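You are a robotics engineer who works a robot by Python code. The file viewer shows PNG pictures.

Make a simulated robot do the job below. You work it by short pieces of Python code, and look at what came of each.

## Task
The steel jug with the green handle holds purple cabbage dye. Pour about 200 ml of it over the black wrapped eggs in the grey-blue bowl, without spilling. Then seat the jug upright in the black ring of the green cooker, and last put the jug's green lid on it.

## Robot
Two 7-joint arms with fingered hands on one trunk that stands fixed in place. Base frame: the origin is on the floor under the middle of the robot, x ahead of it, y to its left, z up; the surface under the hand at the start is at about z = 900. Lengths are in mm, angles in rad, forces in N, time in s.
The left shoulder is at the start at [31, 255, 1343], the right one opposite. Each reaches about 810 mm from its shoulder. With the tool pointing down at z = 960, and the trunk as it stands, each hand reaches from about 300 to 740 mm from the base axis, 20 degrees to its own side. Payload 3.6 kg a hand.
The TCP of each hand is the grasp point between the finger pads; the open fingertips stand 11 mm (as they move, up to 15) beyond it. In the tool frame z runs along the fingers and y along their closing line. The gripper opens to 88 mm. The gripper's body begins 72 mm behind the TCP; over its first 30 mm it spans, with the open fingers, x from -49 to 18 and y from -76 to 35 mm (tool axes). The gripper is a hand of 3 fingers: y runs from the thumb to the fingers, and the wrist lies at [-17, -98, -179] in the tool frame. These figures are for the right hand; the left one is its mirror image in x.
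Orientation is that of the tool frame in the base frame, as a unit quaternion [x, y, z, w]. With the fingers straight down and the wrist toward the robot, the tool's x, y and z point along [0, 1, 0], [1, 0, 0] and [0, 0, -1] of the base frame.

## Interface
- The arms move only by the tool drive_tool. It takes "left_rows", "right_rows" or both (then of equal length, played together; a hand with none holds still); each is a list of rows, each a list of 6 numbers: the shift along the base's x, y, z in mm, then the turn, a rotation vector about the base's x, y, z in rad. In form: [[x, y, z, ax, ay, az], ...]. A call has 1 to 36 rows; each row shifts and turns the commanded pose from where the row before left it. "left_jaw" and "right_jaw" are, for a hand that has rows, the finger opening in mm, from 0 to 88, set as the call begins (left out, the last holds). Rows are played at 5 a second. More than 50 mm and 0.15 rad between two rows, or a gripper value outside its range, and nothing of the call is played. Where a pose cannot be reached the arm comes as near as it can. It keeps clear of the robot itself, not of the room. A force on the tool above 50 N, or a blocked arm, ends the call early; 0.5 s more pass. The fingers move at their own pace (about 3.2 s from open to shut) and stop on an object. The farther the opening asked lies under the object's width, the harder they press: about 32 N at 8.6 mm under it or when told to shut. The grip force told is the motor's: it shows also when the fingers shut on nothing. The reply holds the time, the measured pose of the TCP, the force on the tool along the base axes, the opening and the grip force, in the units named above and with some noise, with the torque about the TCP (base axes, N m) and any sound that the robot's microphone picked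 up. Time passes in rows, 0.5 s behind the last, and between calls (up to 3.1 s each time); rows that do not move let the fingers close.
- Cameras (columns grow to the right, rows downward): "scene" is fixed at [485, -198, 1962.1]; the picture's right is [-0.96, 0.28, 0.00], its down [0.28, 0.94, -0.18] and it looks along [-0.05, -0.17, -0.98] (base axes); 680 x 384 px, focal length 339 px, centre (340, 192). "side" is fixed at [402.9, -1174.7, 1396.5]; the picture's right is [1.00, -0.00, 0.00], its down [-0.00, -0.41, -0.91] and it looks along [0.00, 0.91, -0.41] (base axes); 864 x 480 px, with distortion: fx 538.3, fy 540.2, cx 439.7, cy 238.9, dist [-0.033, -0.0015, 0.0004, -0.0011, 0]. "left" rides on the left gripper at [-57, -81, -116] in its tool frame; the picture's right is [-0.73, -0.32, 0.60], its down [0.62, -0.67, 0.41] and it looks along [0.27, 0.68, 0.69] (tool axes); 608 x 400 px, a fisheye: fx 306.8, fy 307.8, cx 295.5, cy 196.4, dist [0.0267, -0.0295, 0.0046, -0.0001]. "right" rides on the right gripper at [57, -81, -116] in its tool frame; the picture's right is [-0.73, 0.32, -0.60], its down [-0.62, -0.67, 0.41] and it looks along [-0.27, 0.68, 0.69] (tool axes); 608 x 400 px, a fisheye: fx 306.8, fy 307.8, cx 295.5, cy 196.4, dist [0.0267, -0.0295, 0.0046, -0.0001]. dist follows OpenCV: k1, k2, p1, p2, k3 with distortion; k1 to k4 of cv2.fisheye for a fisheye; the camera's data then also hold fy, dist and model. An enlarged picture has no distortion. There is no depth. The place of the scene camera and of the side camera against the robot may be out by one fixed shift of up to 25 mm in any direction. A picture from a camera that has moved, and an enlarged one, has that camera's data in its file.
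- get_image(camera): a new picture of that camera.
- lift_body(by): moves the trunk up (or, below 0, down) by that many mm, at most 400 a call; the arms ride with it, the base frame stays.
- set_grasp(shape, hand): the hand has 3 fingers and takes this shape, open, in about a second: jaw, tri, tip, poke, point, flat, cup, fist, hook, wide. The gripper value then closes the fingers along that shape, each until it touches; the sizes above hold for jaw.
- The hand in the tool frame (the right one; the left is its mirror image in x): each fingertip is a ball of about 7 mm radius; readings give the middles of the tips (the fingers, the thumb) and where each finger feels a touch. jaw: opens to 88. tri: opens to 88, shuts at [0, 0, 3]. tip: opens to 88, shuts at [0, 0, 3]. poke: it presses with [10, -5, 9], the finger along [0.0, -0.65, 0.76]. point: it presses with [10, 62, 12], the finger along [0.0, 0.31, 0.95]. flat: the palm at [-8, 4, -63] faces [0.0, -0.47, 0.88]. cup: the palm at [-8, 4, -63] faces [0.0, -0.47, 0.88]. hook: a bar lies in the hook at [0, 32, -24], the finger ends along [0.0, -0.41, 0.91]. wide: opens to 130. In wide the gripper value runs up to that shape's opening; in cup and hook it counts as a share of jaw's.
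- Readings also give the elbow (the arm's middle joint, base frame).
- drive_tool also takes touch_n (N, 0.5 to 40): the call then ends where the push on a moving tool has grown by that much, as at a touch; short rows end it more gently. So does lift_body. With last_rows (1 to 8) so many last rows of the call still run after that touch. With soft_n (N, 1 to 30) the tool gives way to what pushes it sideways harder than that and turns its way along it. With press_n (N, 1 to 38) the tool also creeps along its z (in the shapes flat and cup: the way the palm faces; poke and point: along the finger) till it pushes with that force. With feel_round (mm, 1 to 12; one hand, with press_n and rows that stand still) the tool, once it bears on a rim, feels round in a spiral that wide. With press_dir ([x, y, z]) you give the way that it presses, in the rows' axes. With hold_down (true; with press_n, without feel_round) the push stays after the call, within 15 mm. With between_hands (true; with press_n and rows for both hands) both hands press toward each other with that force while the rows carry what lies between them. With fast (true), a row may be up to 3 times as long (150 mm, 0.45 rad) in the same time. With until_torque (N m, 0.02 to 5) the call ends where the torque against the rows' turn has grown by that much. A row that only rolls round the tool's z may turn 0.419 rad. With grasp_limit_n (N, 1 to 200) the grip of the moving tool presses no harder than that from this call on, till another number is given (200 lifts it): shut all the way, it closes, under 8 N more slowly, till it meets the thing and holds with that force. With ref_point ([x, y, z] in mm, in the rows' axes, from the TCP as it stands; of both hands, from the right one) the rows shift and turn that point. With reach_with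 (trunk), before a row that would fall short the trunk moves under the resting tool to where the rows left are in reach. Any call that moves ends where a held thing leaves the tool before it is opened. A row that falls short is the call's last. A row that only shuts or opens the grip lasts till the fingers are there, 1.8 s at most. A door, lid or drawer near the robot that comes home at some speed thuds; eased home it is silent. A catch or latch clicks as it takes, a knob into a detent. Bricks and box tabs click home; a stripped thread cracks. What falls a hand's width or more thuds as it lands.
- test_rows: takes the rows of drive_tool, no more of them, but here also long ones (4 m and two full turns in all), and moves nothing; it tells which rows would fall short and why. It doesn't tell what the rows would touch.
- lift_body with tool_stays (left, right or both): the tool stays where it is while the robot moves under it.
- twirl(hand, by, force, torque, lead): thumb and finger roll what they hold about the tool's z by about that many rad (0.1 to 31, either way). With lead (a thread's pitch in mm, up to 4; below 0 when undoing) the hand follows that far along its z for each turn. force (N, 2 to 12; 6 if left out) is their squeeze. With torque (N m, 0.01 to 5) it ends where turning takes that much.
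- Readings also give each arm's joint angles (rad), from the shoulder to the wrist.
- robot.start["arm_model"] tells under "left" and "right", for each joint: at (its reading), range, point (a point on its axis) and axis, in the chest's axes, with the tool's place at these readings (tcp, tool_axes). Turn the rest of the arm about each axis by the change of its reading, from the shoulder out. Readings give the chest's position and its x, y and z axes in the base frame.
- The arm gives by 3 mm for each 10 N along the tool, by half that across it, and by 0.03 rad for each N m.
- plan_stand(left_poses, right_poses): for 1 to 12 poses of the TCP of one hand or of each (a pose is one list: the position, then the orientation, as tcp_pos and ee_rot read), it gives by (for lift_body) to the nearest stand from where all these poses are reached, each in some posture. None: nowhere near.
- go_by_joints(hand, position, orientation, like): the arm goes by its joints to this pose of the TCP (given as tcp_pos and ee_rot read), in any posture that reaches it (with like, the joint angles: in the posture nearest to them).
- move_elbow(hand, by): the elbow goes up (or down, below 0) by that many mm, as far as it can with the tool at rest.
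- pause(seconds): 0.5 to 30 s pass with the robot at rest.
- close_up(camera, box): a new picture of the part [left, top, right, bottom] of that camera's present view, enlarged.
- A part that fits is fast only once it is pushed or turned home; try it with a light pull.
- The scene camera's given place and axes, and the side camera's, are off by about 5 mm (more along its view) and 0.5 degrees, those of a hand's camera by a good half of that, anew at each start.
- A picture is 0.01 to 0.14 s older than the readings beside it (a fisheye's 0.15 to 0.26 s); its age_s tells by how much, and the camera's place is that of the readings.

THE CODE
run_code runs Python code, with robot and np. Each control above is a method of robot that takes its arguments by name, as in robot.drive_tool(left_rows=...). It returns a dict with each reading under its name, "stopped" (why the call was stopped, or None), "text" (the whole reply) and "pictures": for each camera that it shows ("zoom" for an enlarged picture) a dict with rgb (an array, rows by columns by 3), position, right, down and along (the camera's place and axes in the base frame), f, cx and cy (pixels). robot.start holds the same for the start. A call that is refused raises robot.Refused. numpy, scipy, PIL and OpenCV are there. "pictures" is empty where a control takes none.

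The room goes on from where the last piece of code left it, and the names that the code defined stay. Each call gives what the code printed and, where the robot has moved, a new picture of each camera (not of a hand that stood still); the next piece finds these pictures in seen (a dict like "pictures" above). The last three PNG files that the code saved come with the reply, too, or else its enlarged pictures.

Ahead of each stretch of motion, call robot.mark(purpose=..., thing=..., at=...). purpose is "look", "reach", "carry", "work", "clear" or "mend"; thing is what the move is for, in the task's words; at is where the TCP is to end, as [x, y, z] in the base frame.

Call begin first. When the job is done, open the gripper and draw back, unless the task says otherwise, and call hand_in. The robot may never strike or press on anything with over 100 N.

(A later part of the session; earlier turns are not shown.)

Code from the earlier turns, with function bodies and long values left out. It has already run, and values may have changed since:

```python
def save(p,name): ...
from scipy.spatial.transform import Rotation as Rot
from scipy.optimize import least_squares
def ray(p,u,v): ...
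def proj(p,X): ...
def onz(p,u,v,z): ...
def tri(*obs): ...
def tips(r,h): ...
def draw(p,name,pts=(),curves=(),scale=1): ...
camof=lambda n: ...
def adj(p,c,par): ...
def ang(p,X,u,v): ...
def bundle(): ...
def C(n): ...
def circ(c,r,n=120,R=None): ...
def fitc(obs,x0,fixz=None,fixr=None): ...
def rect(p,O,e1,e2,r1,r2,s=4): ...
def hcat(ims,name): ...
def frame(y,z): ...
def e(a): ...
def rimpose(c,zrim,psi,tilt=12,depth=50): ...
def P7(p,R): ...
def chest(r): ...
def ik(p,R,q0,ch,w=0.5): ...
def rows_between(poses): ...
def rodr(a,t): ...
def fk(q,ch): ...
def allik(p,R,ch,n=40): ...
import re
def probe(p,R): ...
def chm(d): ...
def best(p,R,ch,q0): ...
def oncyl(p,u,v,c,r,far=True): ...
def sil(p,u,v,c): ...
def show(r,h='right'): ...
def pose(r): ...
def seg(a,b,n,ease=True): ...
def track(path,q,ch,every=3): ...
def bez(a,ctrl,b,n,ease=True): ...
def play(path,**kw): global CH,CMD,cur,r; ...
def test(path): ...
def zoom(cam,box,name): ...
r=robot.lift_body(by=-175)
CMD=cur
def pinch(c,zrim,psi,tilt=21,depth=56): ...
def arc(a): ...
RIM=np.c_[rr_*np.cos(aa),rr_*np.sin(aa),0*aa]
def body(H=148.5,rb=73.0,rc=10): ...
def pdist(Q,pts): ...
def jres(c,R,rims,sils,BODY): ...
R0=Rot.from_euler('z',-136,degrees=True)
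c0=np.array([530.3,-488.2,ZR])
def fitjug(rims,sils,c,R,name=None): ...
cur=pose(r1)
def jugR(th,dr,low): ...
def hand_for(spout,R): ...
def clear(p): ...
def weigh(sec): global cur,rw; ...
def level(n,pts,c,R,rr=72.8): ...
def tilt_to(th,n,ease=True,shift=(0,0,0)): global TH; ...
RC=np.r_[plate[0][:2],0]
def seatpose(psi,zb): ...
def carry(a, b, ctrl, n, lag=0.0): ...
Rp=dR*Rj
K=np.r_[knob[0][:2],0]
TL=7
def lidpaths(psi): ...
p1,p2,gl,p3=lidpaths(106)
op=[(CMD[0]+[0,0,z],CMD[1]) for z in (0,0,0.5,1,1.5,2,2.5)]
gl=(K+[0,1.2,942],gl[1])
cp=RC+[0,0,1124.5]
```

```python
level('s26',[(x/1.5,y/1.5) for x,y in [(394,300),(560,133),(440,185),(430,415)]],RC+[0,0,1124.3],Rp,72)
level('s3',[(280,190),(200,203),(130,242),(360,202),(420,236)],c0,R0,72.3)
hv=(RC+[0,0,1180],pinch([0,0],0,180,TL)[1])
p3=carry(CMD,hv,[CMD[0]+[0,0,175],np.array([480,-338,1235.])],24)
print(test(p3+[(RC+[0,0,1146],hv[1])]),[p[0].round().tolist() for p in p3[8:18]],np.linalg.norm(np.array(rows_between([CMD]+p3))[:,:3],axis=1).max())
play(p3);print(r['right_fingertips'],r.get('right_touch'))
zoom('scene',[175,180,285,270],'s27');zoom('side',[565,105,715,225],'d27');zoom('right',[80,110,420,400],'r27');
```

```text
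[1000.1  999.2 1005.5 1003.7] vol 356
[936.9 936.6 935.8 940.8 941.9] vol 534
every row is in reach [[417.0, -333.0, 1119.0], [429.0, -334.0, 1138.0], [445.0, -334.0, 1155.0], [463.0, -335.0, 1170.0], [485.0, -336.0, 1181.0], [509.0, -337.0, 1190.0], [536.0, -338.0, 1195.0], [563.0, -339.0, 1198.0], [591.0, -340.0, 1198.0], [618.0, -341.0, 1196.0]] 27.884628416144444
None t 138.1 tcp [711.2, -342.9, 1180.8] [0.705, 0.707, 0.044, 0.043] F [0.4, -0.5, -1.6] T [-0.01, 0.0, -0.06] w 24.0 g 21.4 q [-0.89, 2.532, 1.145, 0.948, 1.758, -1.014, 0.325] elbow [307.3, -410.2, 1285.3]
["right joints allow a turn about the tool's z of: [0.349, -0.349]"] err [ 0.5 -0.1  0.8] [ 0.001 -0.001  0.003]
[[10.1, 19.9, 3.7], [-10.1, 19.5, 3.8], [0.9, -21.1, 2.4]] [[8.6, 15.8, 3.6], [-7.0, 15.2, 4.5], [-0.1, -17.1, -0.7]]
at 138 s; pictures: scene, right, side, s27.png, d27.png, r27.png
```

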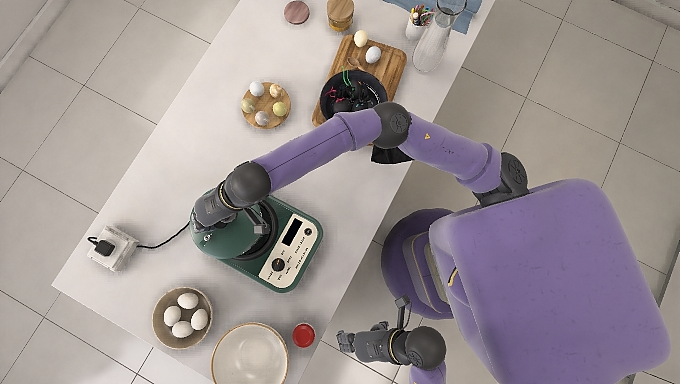

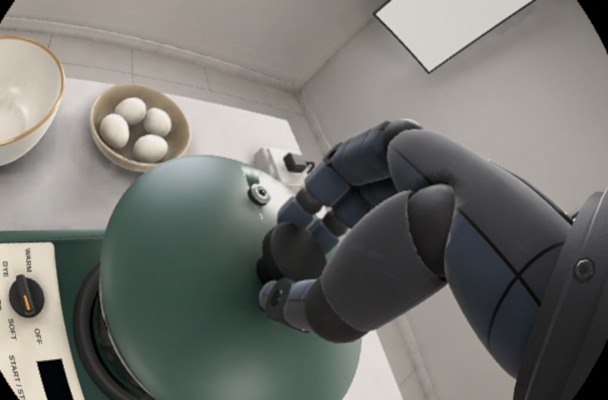

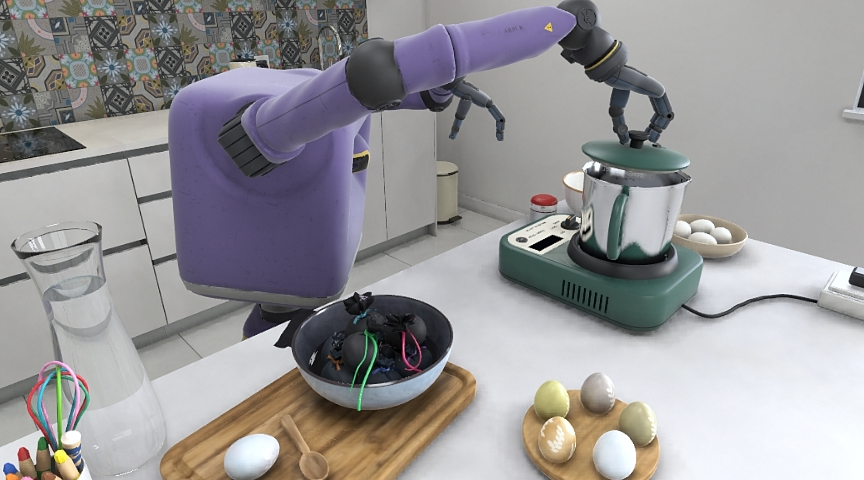

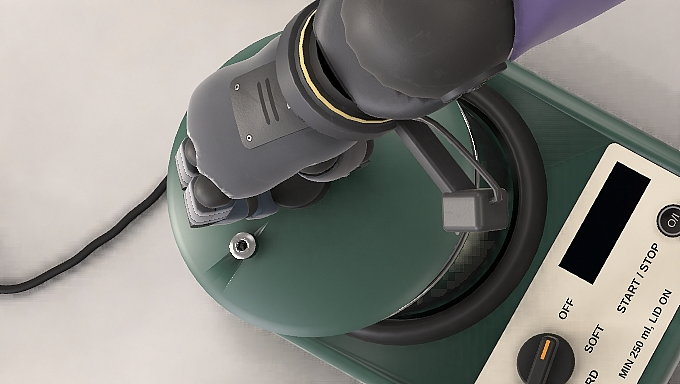

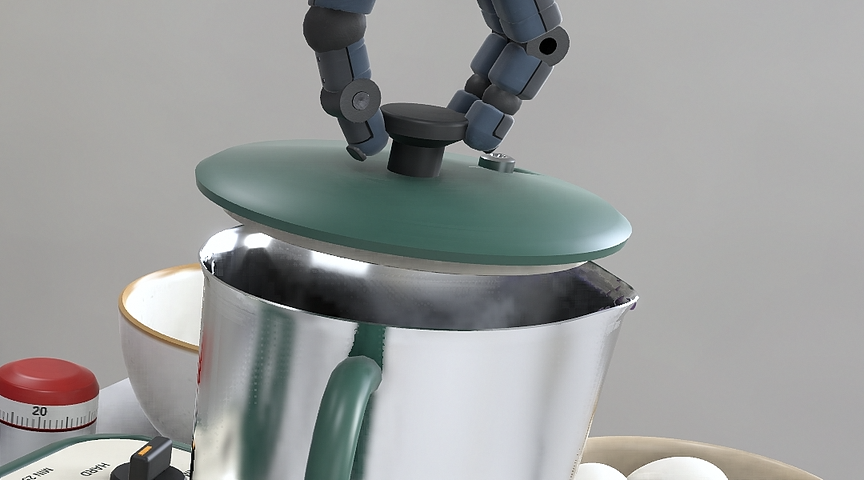

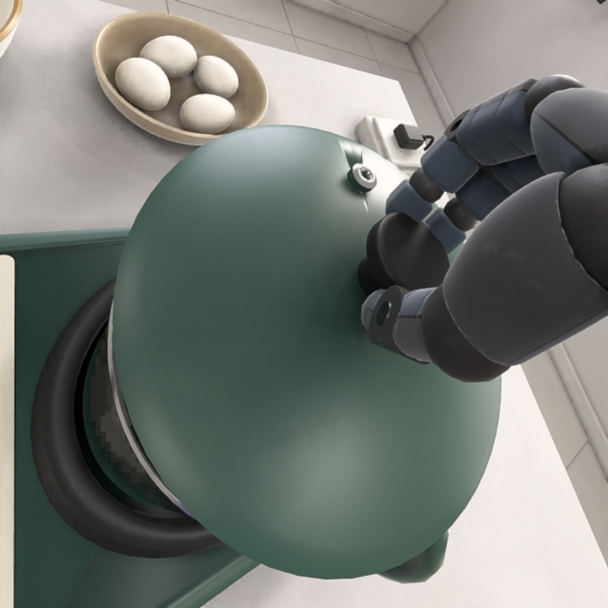

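```python
LID=np.vstack([circ([0,0,0],83.6,90),circ([0,0,-3.8],83.6,90)])
def fitlid(sils,c):
    s=least_squares(lambda x:np.r_[jres(c+x[:3],Rot.from_rotvec([x[3]/100,x[4]/100,0]),[],sils,LID),x*.01],np.zeros(5))
    print('lid',(c+s.x[:3]).round(1),'tilt deg',np.degrees(s.x[3:]/100).round(1),s.fun[:-5].round(1));return c+s.x[:3],np.r_[s.x[3:]/100,0]
cl,wl=fitlid([('s27',[(166,188),(320,337),(210,293),(430,283),(474,178),(265,38),(180,122)]),('d27',[(195,176),(633,230),(500,266),(400,255),(300,233),(590,259)]),('r27',[(112,320),(282,124),(330,579),(501,388),(160,182),(185,508)])],RC+[0,0,1154])
```

```text
lid [ 709.  -343.3 1155.4] tilt deg [0.5 3.9] [-0.5 -1.4  0.6 -0.7 -0.6  0.5 -0.6 -0.8  0.8 -0.8 -0.3  0.1  0.5  0.2  0.4 -0.6 -0.4  0.1  1.2]
at 138 s; pictures: none, as the robot has not moved
```

```python
dR=Rot.from_rotvec(-0.9*wl)
newp=RC+[0,0,1143]+dR.apply(cur[0]-cl)
t1=(CMD[0]+newp-cur[0],dR*CMD[1]);t2=(t1[0]-[0,0,20],t1[1])
path=seg(CMD,t1,5,False)+seg(t1,t2,12,False);print(t1[0],test(path))
play(path,touch_n=7);weigh(1)
zoom('scene',[175,180,285,270],'s28');zoom('side',[565,105,715,225],'d28');zoom('right',[80,110,420,400],'r28');
for n in ('s28','d28','r28'): draw(C(n),n,curves=[circ(RC+[0,0,1124.3],83.6)],scale=1.5)
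```

```text
[ 710.804 -342.105 1167.679] every row is in reach
stopped in row 17 (right hand): the force on the tool changed by as much as was asked; the commanded pose now lies on the row's line, as far along as the tool got t 142.0 tcp [710.1, -343.3, 1154.7] [0.702, 0.705, 0.067, 0.069] F [-0.7, -0.9, -0.1] T [0.0, -0.08, 0.02] w 24.0 g 22.6 q [-0.885, 2.456, 1.091, 1.122, 1.651, -0.876, 0.461] elbow [298.2, -431.8, 1277.4]
["right joints allow a turn about the tool's z of: [0.524, -0.698]", 'heard: snap', "stopped in row 17 (right hand): the force on the tool changed by as much as was asked; the commanded pose now lies on the row's line, as far along as the tool got"] err [-0.7 -1.2  7. ] [ 0.004 -0.01   0.004]
W [1.06, -2.11, -0.46] T [0.02, -0.12, -0.03] touch [[7.9, 15.9, 3.4], [-6.9, 17.0, 4.2], [-0.6, -16.8, -0.4]] w 24.0 t 143.0 []
at 143 s; pictures: scene, right, side, s28.png, d28.png, r28.png
```

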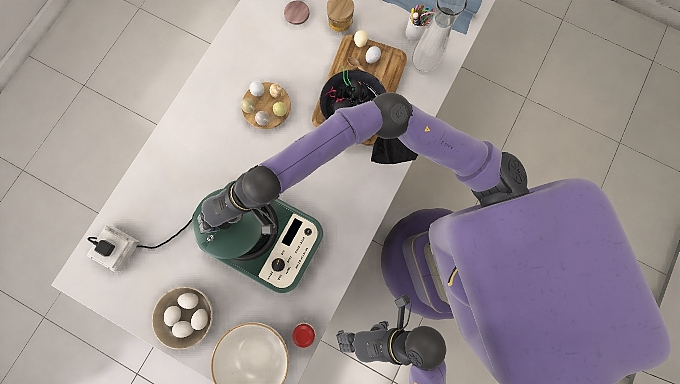

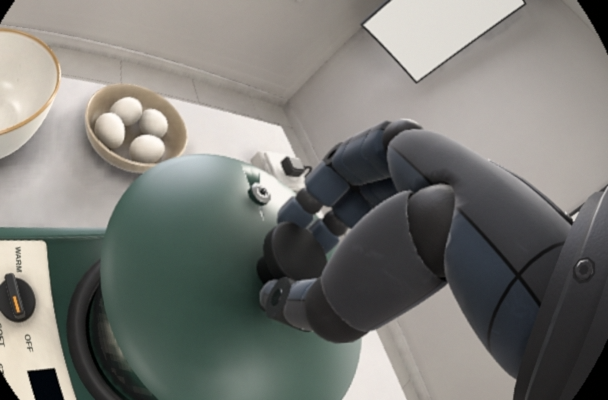

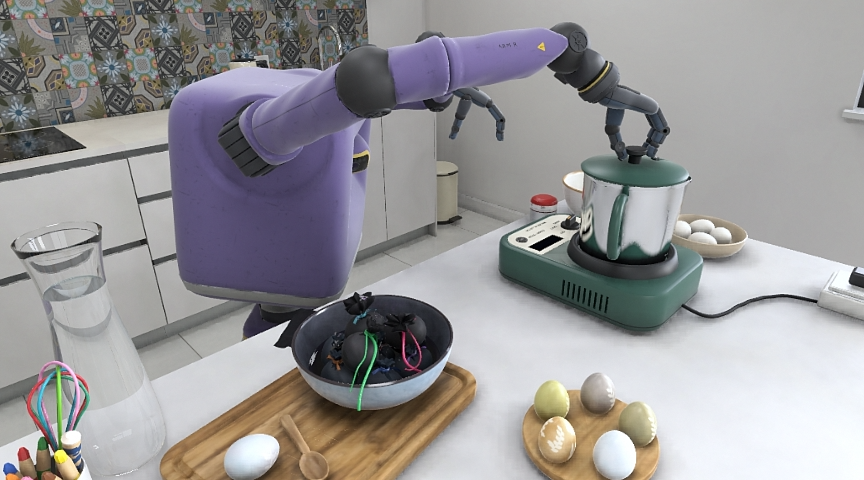

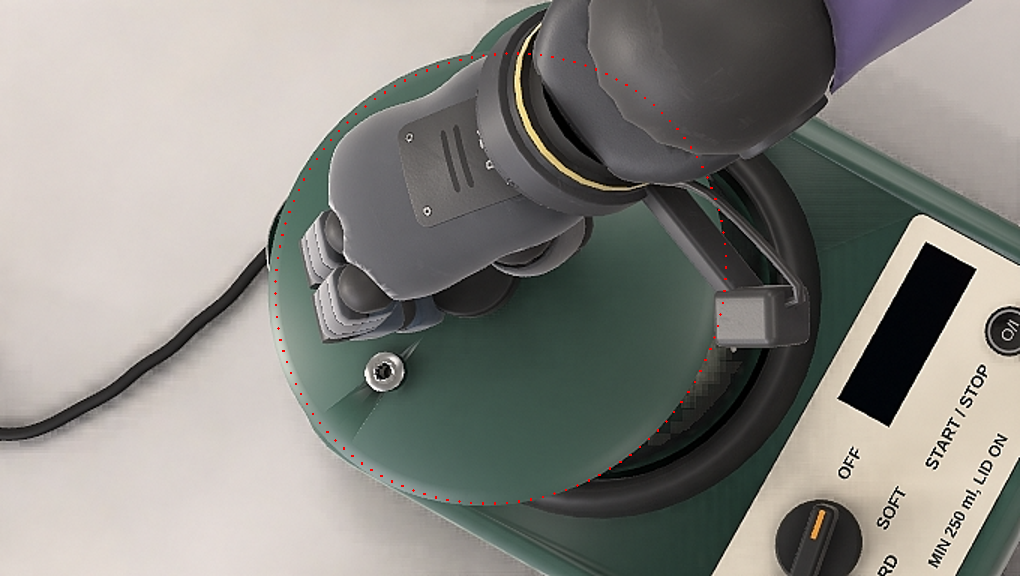

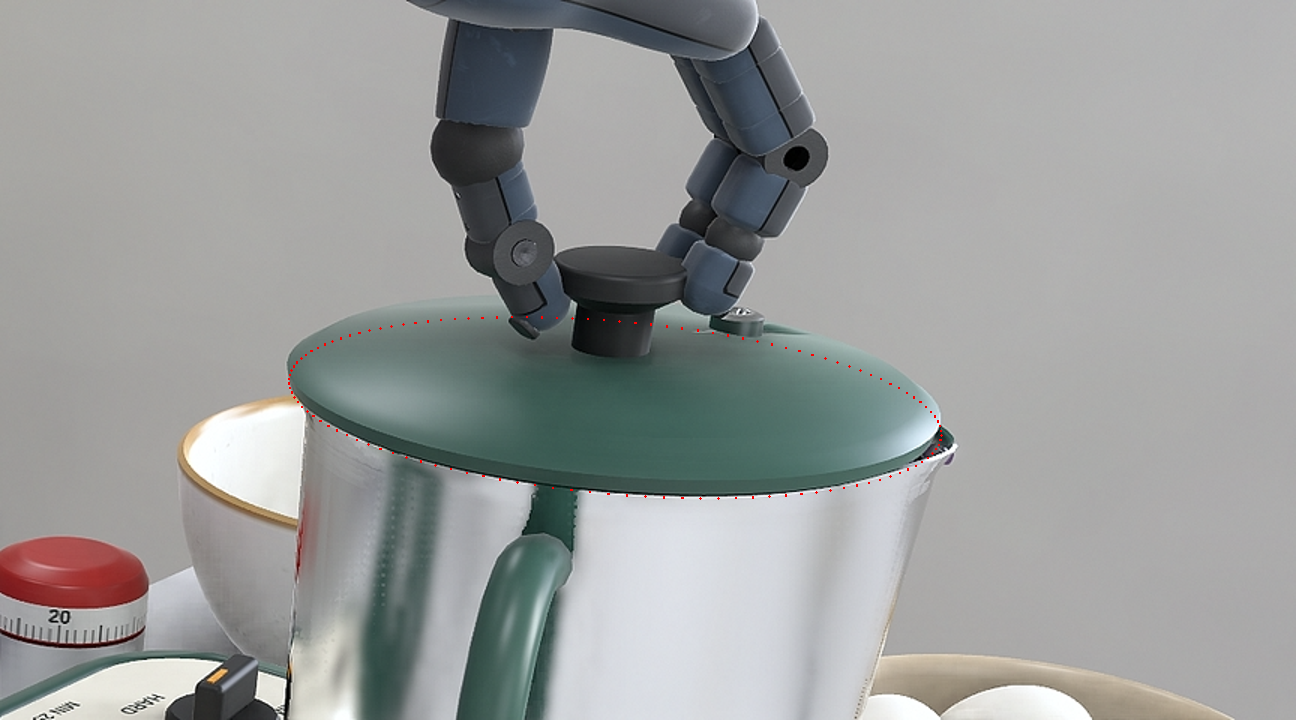

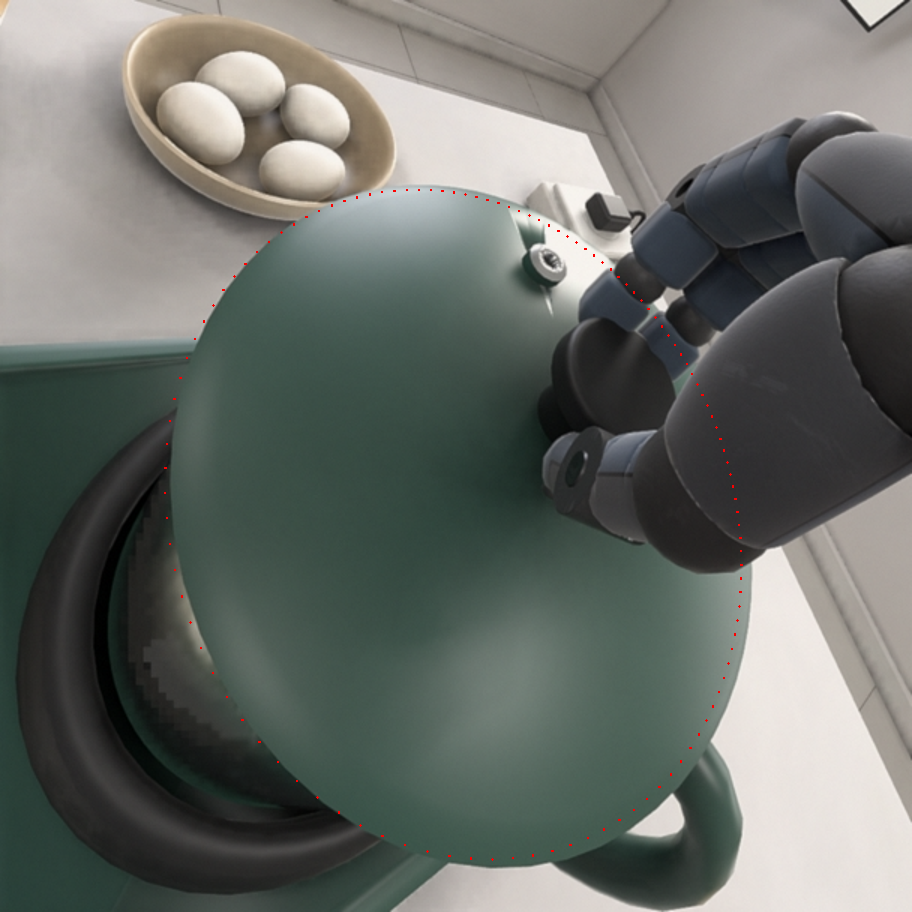

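```python
robot.mark(purpose='work',thing="jug's green lid",at=(cur[0]+[0,0,2]).tolist())
r=robot.drive_tool(right_rows=[[0,0,0.5,0,0,0]]*4+[[0]*6]*5);show(r);cur=pose(r);CMD=cur
print(r.get('right_mean force'),[l for l in r['text'].split('\n') if not re.match(r'(clock|left_|right_|trunk travel|chest )',l)])
zoom('side',[565,135,705,215],'d29');draw(C('d29'),'d29',curves=[circ(RC+[0,0,1124.3],83.6)],scale=1.5)
```

```text
None t 144.8 tcp [710.6, -342.5, 1155.1] [0.704, 0.704, 0.066, 0.066] F [-1.3, -1.8, -5.1] T [0.01, -0.12, -0.03] w 23.2 g 22.0 q [-0.883, 2.459, 1.093, 1.121, 1.658, -0.885, 0.459] elbow [294.8, -430.6, 1277.4]
[-0.25, -1.95, -4.23] ["right joints allow a turn about the tool's z of: [0.524, -0.698]"]
at 145 s; pictures: scene, side, d29.png
```

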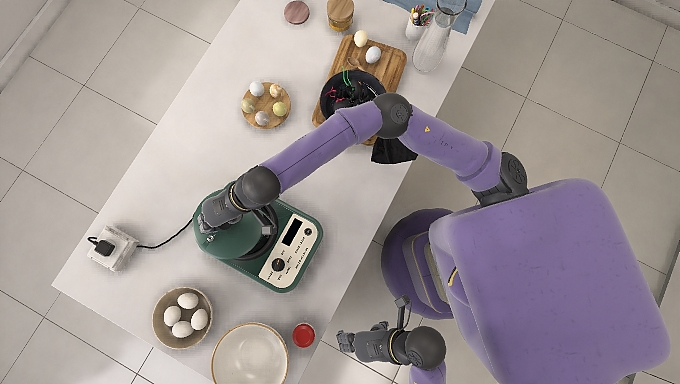

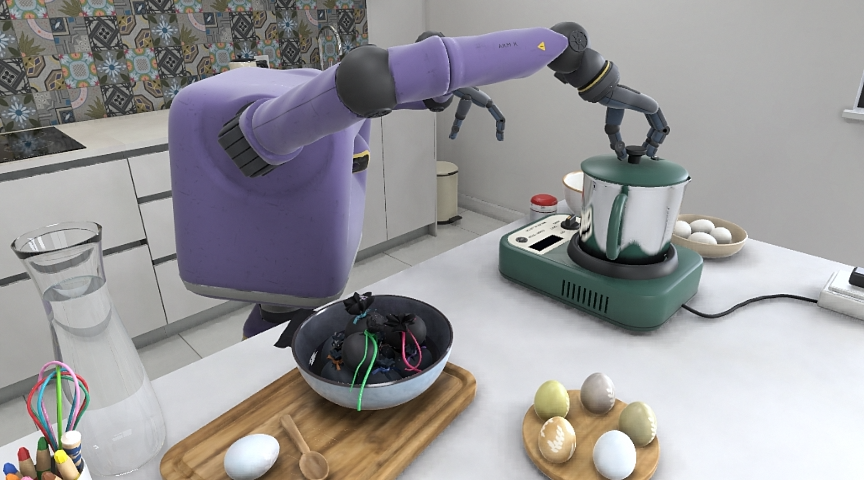

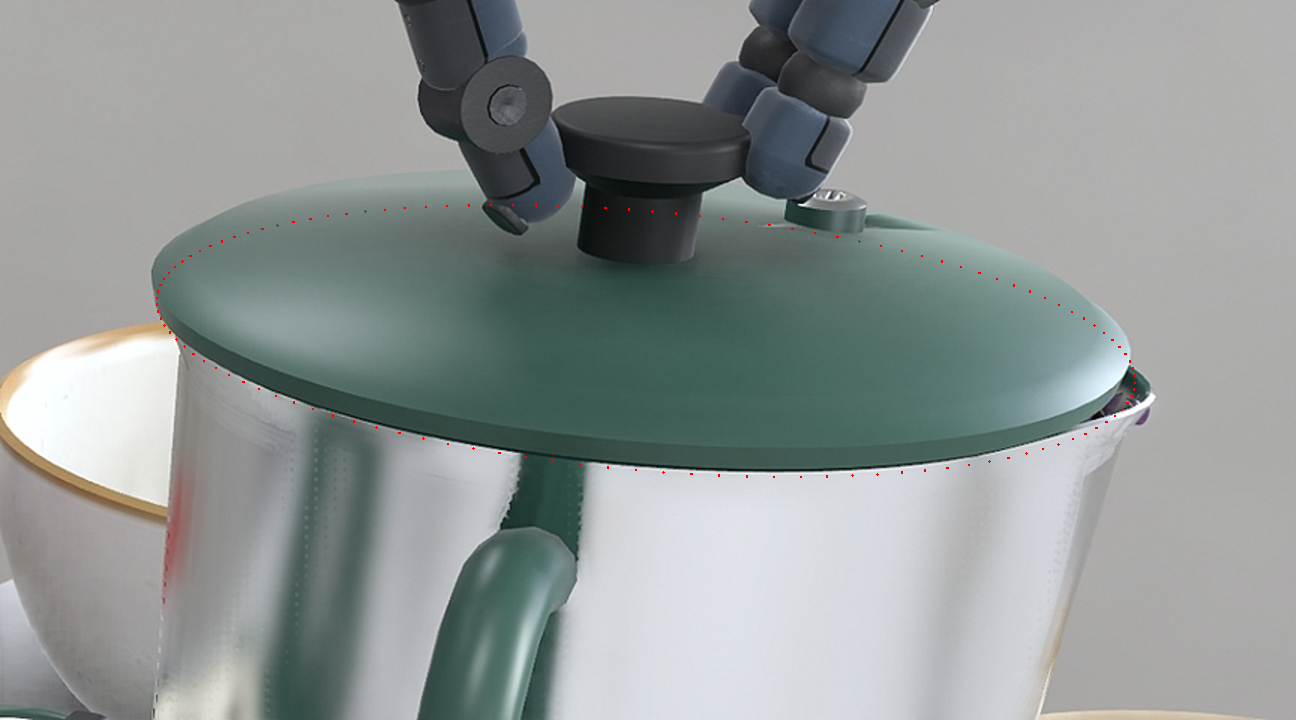

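```python
end=(np.array([560,-335,1240.]),CMD[1])
op=[(CMD[0]+[0,0,z],CMD[1]) for z in (0,0,0,0,1,2)]
path=op+bez(op[-1],[CMD[0]+[0,0,60],CMD[0]+[-20,0,85]],end,14)
print(test(path))
robot.mark(purpose='clear',thing="jug's green lid",at=end[0].tolist())
play(path,right_jaw=62)
zoom('side',[480,120,740,340],'d30');zoom('scene',[170,20,470,310],'s30');zoom('side',[200,250,600,480],'d31')
draw(C('d30'),'d30',curves=[circ(RC+[0,0,1124.3],83.6)],scale=1.5)
```

```text
every row is in reach
None t 150.6 tcp [559.2, -334.4, 1241.4] [0.704, 0.704, 0.066, 0.066] F [0.3, 0.3, 1.2] T [0.03, 0.01, 0.0] w 61.9 g 0.0 q [-0.473, 2.173, 1.08, 1.686, 1.606, -1.182, 0.689] elbow [194.2, -496.9, 1308.4]
["right joints allow a turn about the tool's z of: [1.396, -1.745]"] err [-0.8  0.6  1.4] [0. 0. 0.]
at 151 s; pictures: scene, right, side, s30.png, d31.png, d30.png
```

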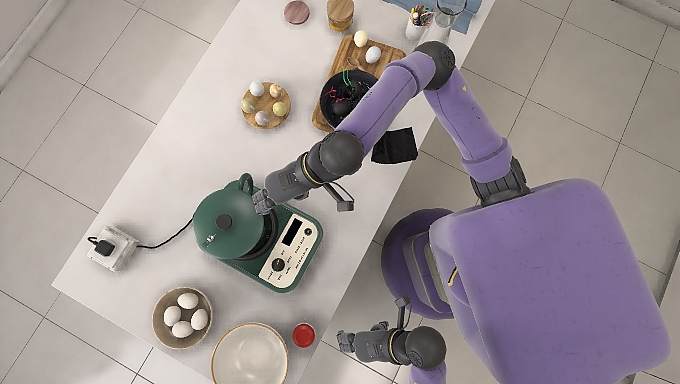

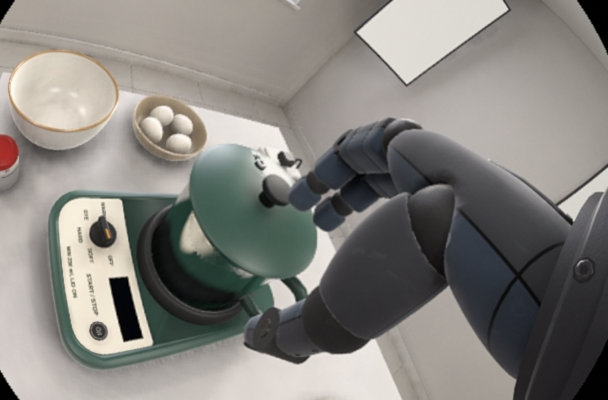

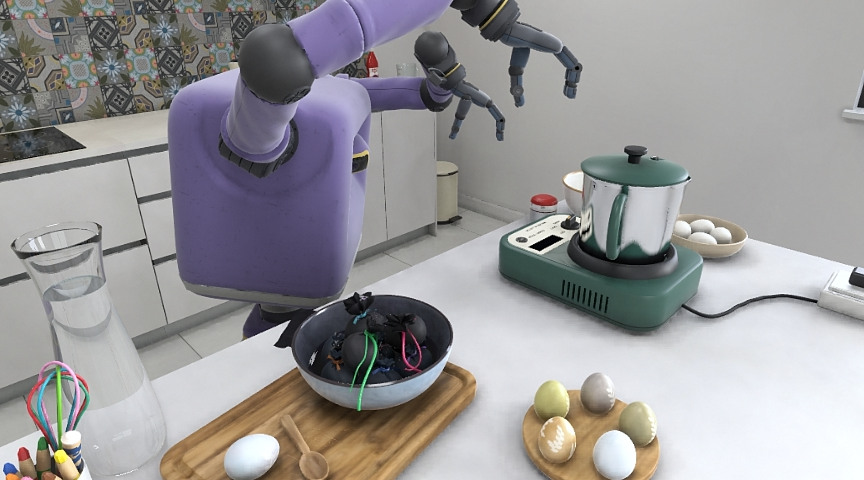

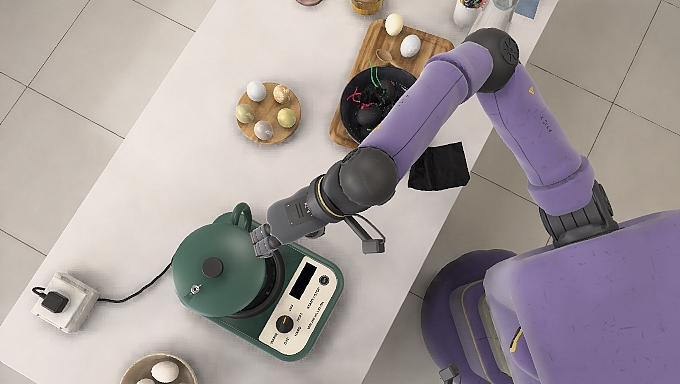

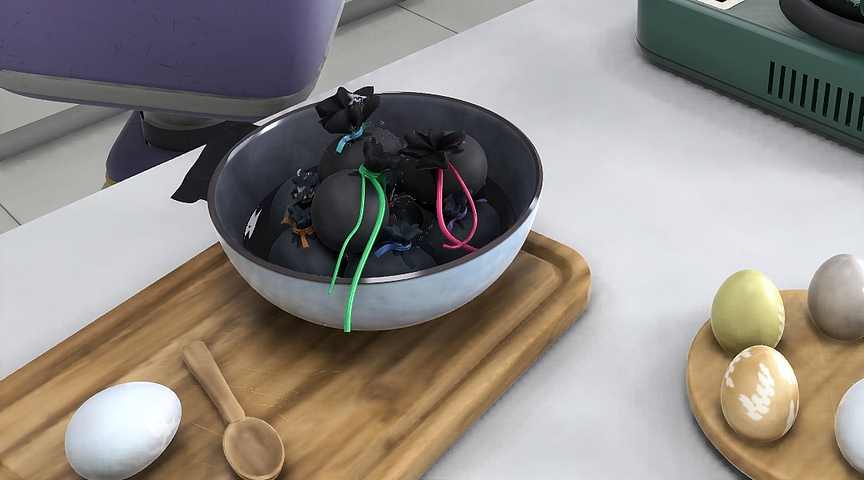

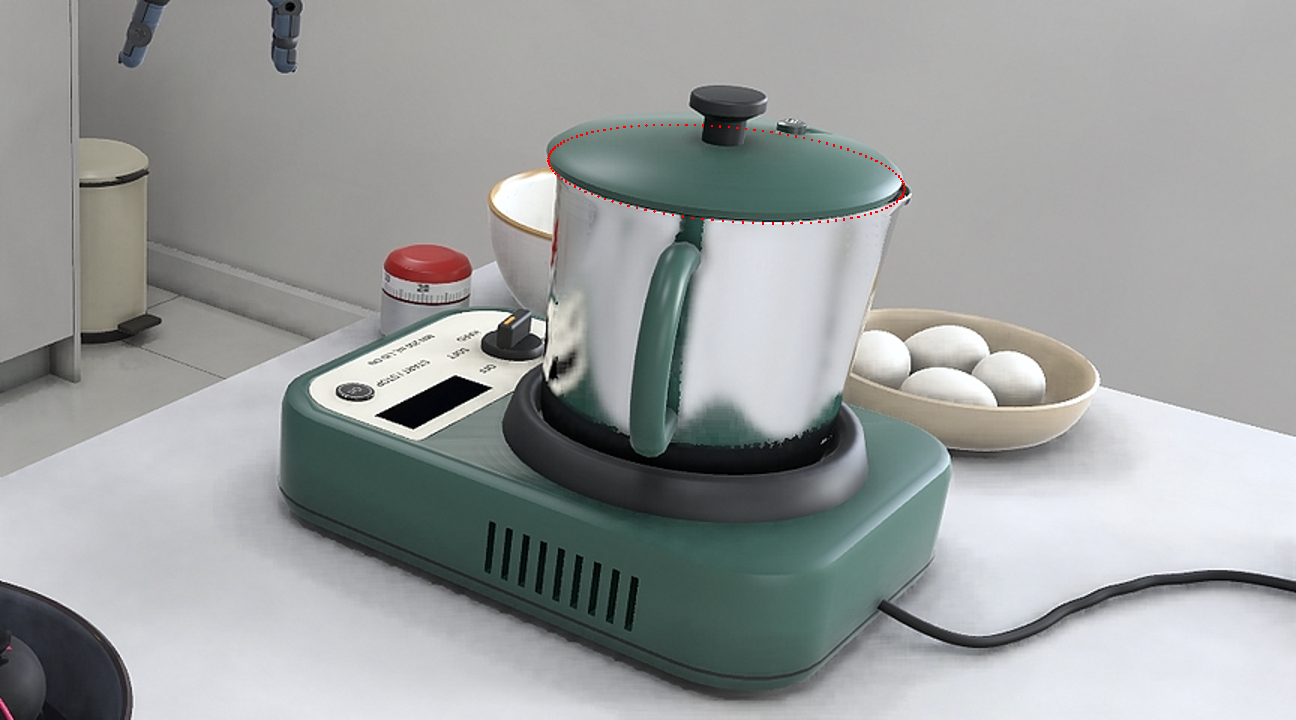

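Request:
hand_in()

```text
Handed in.
```

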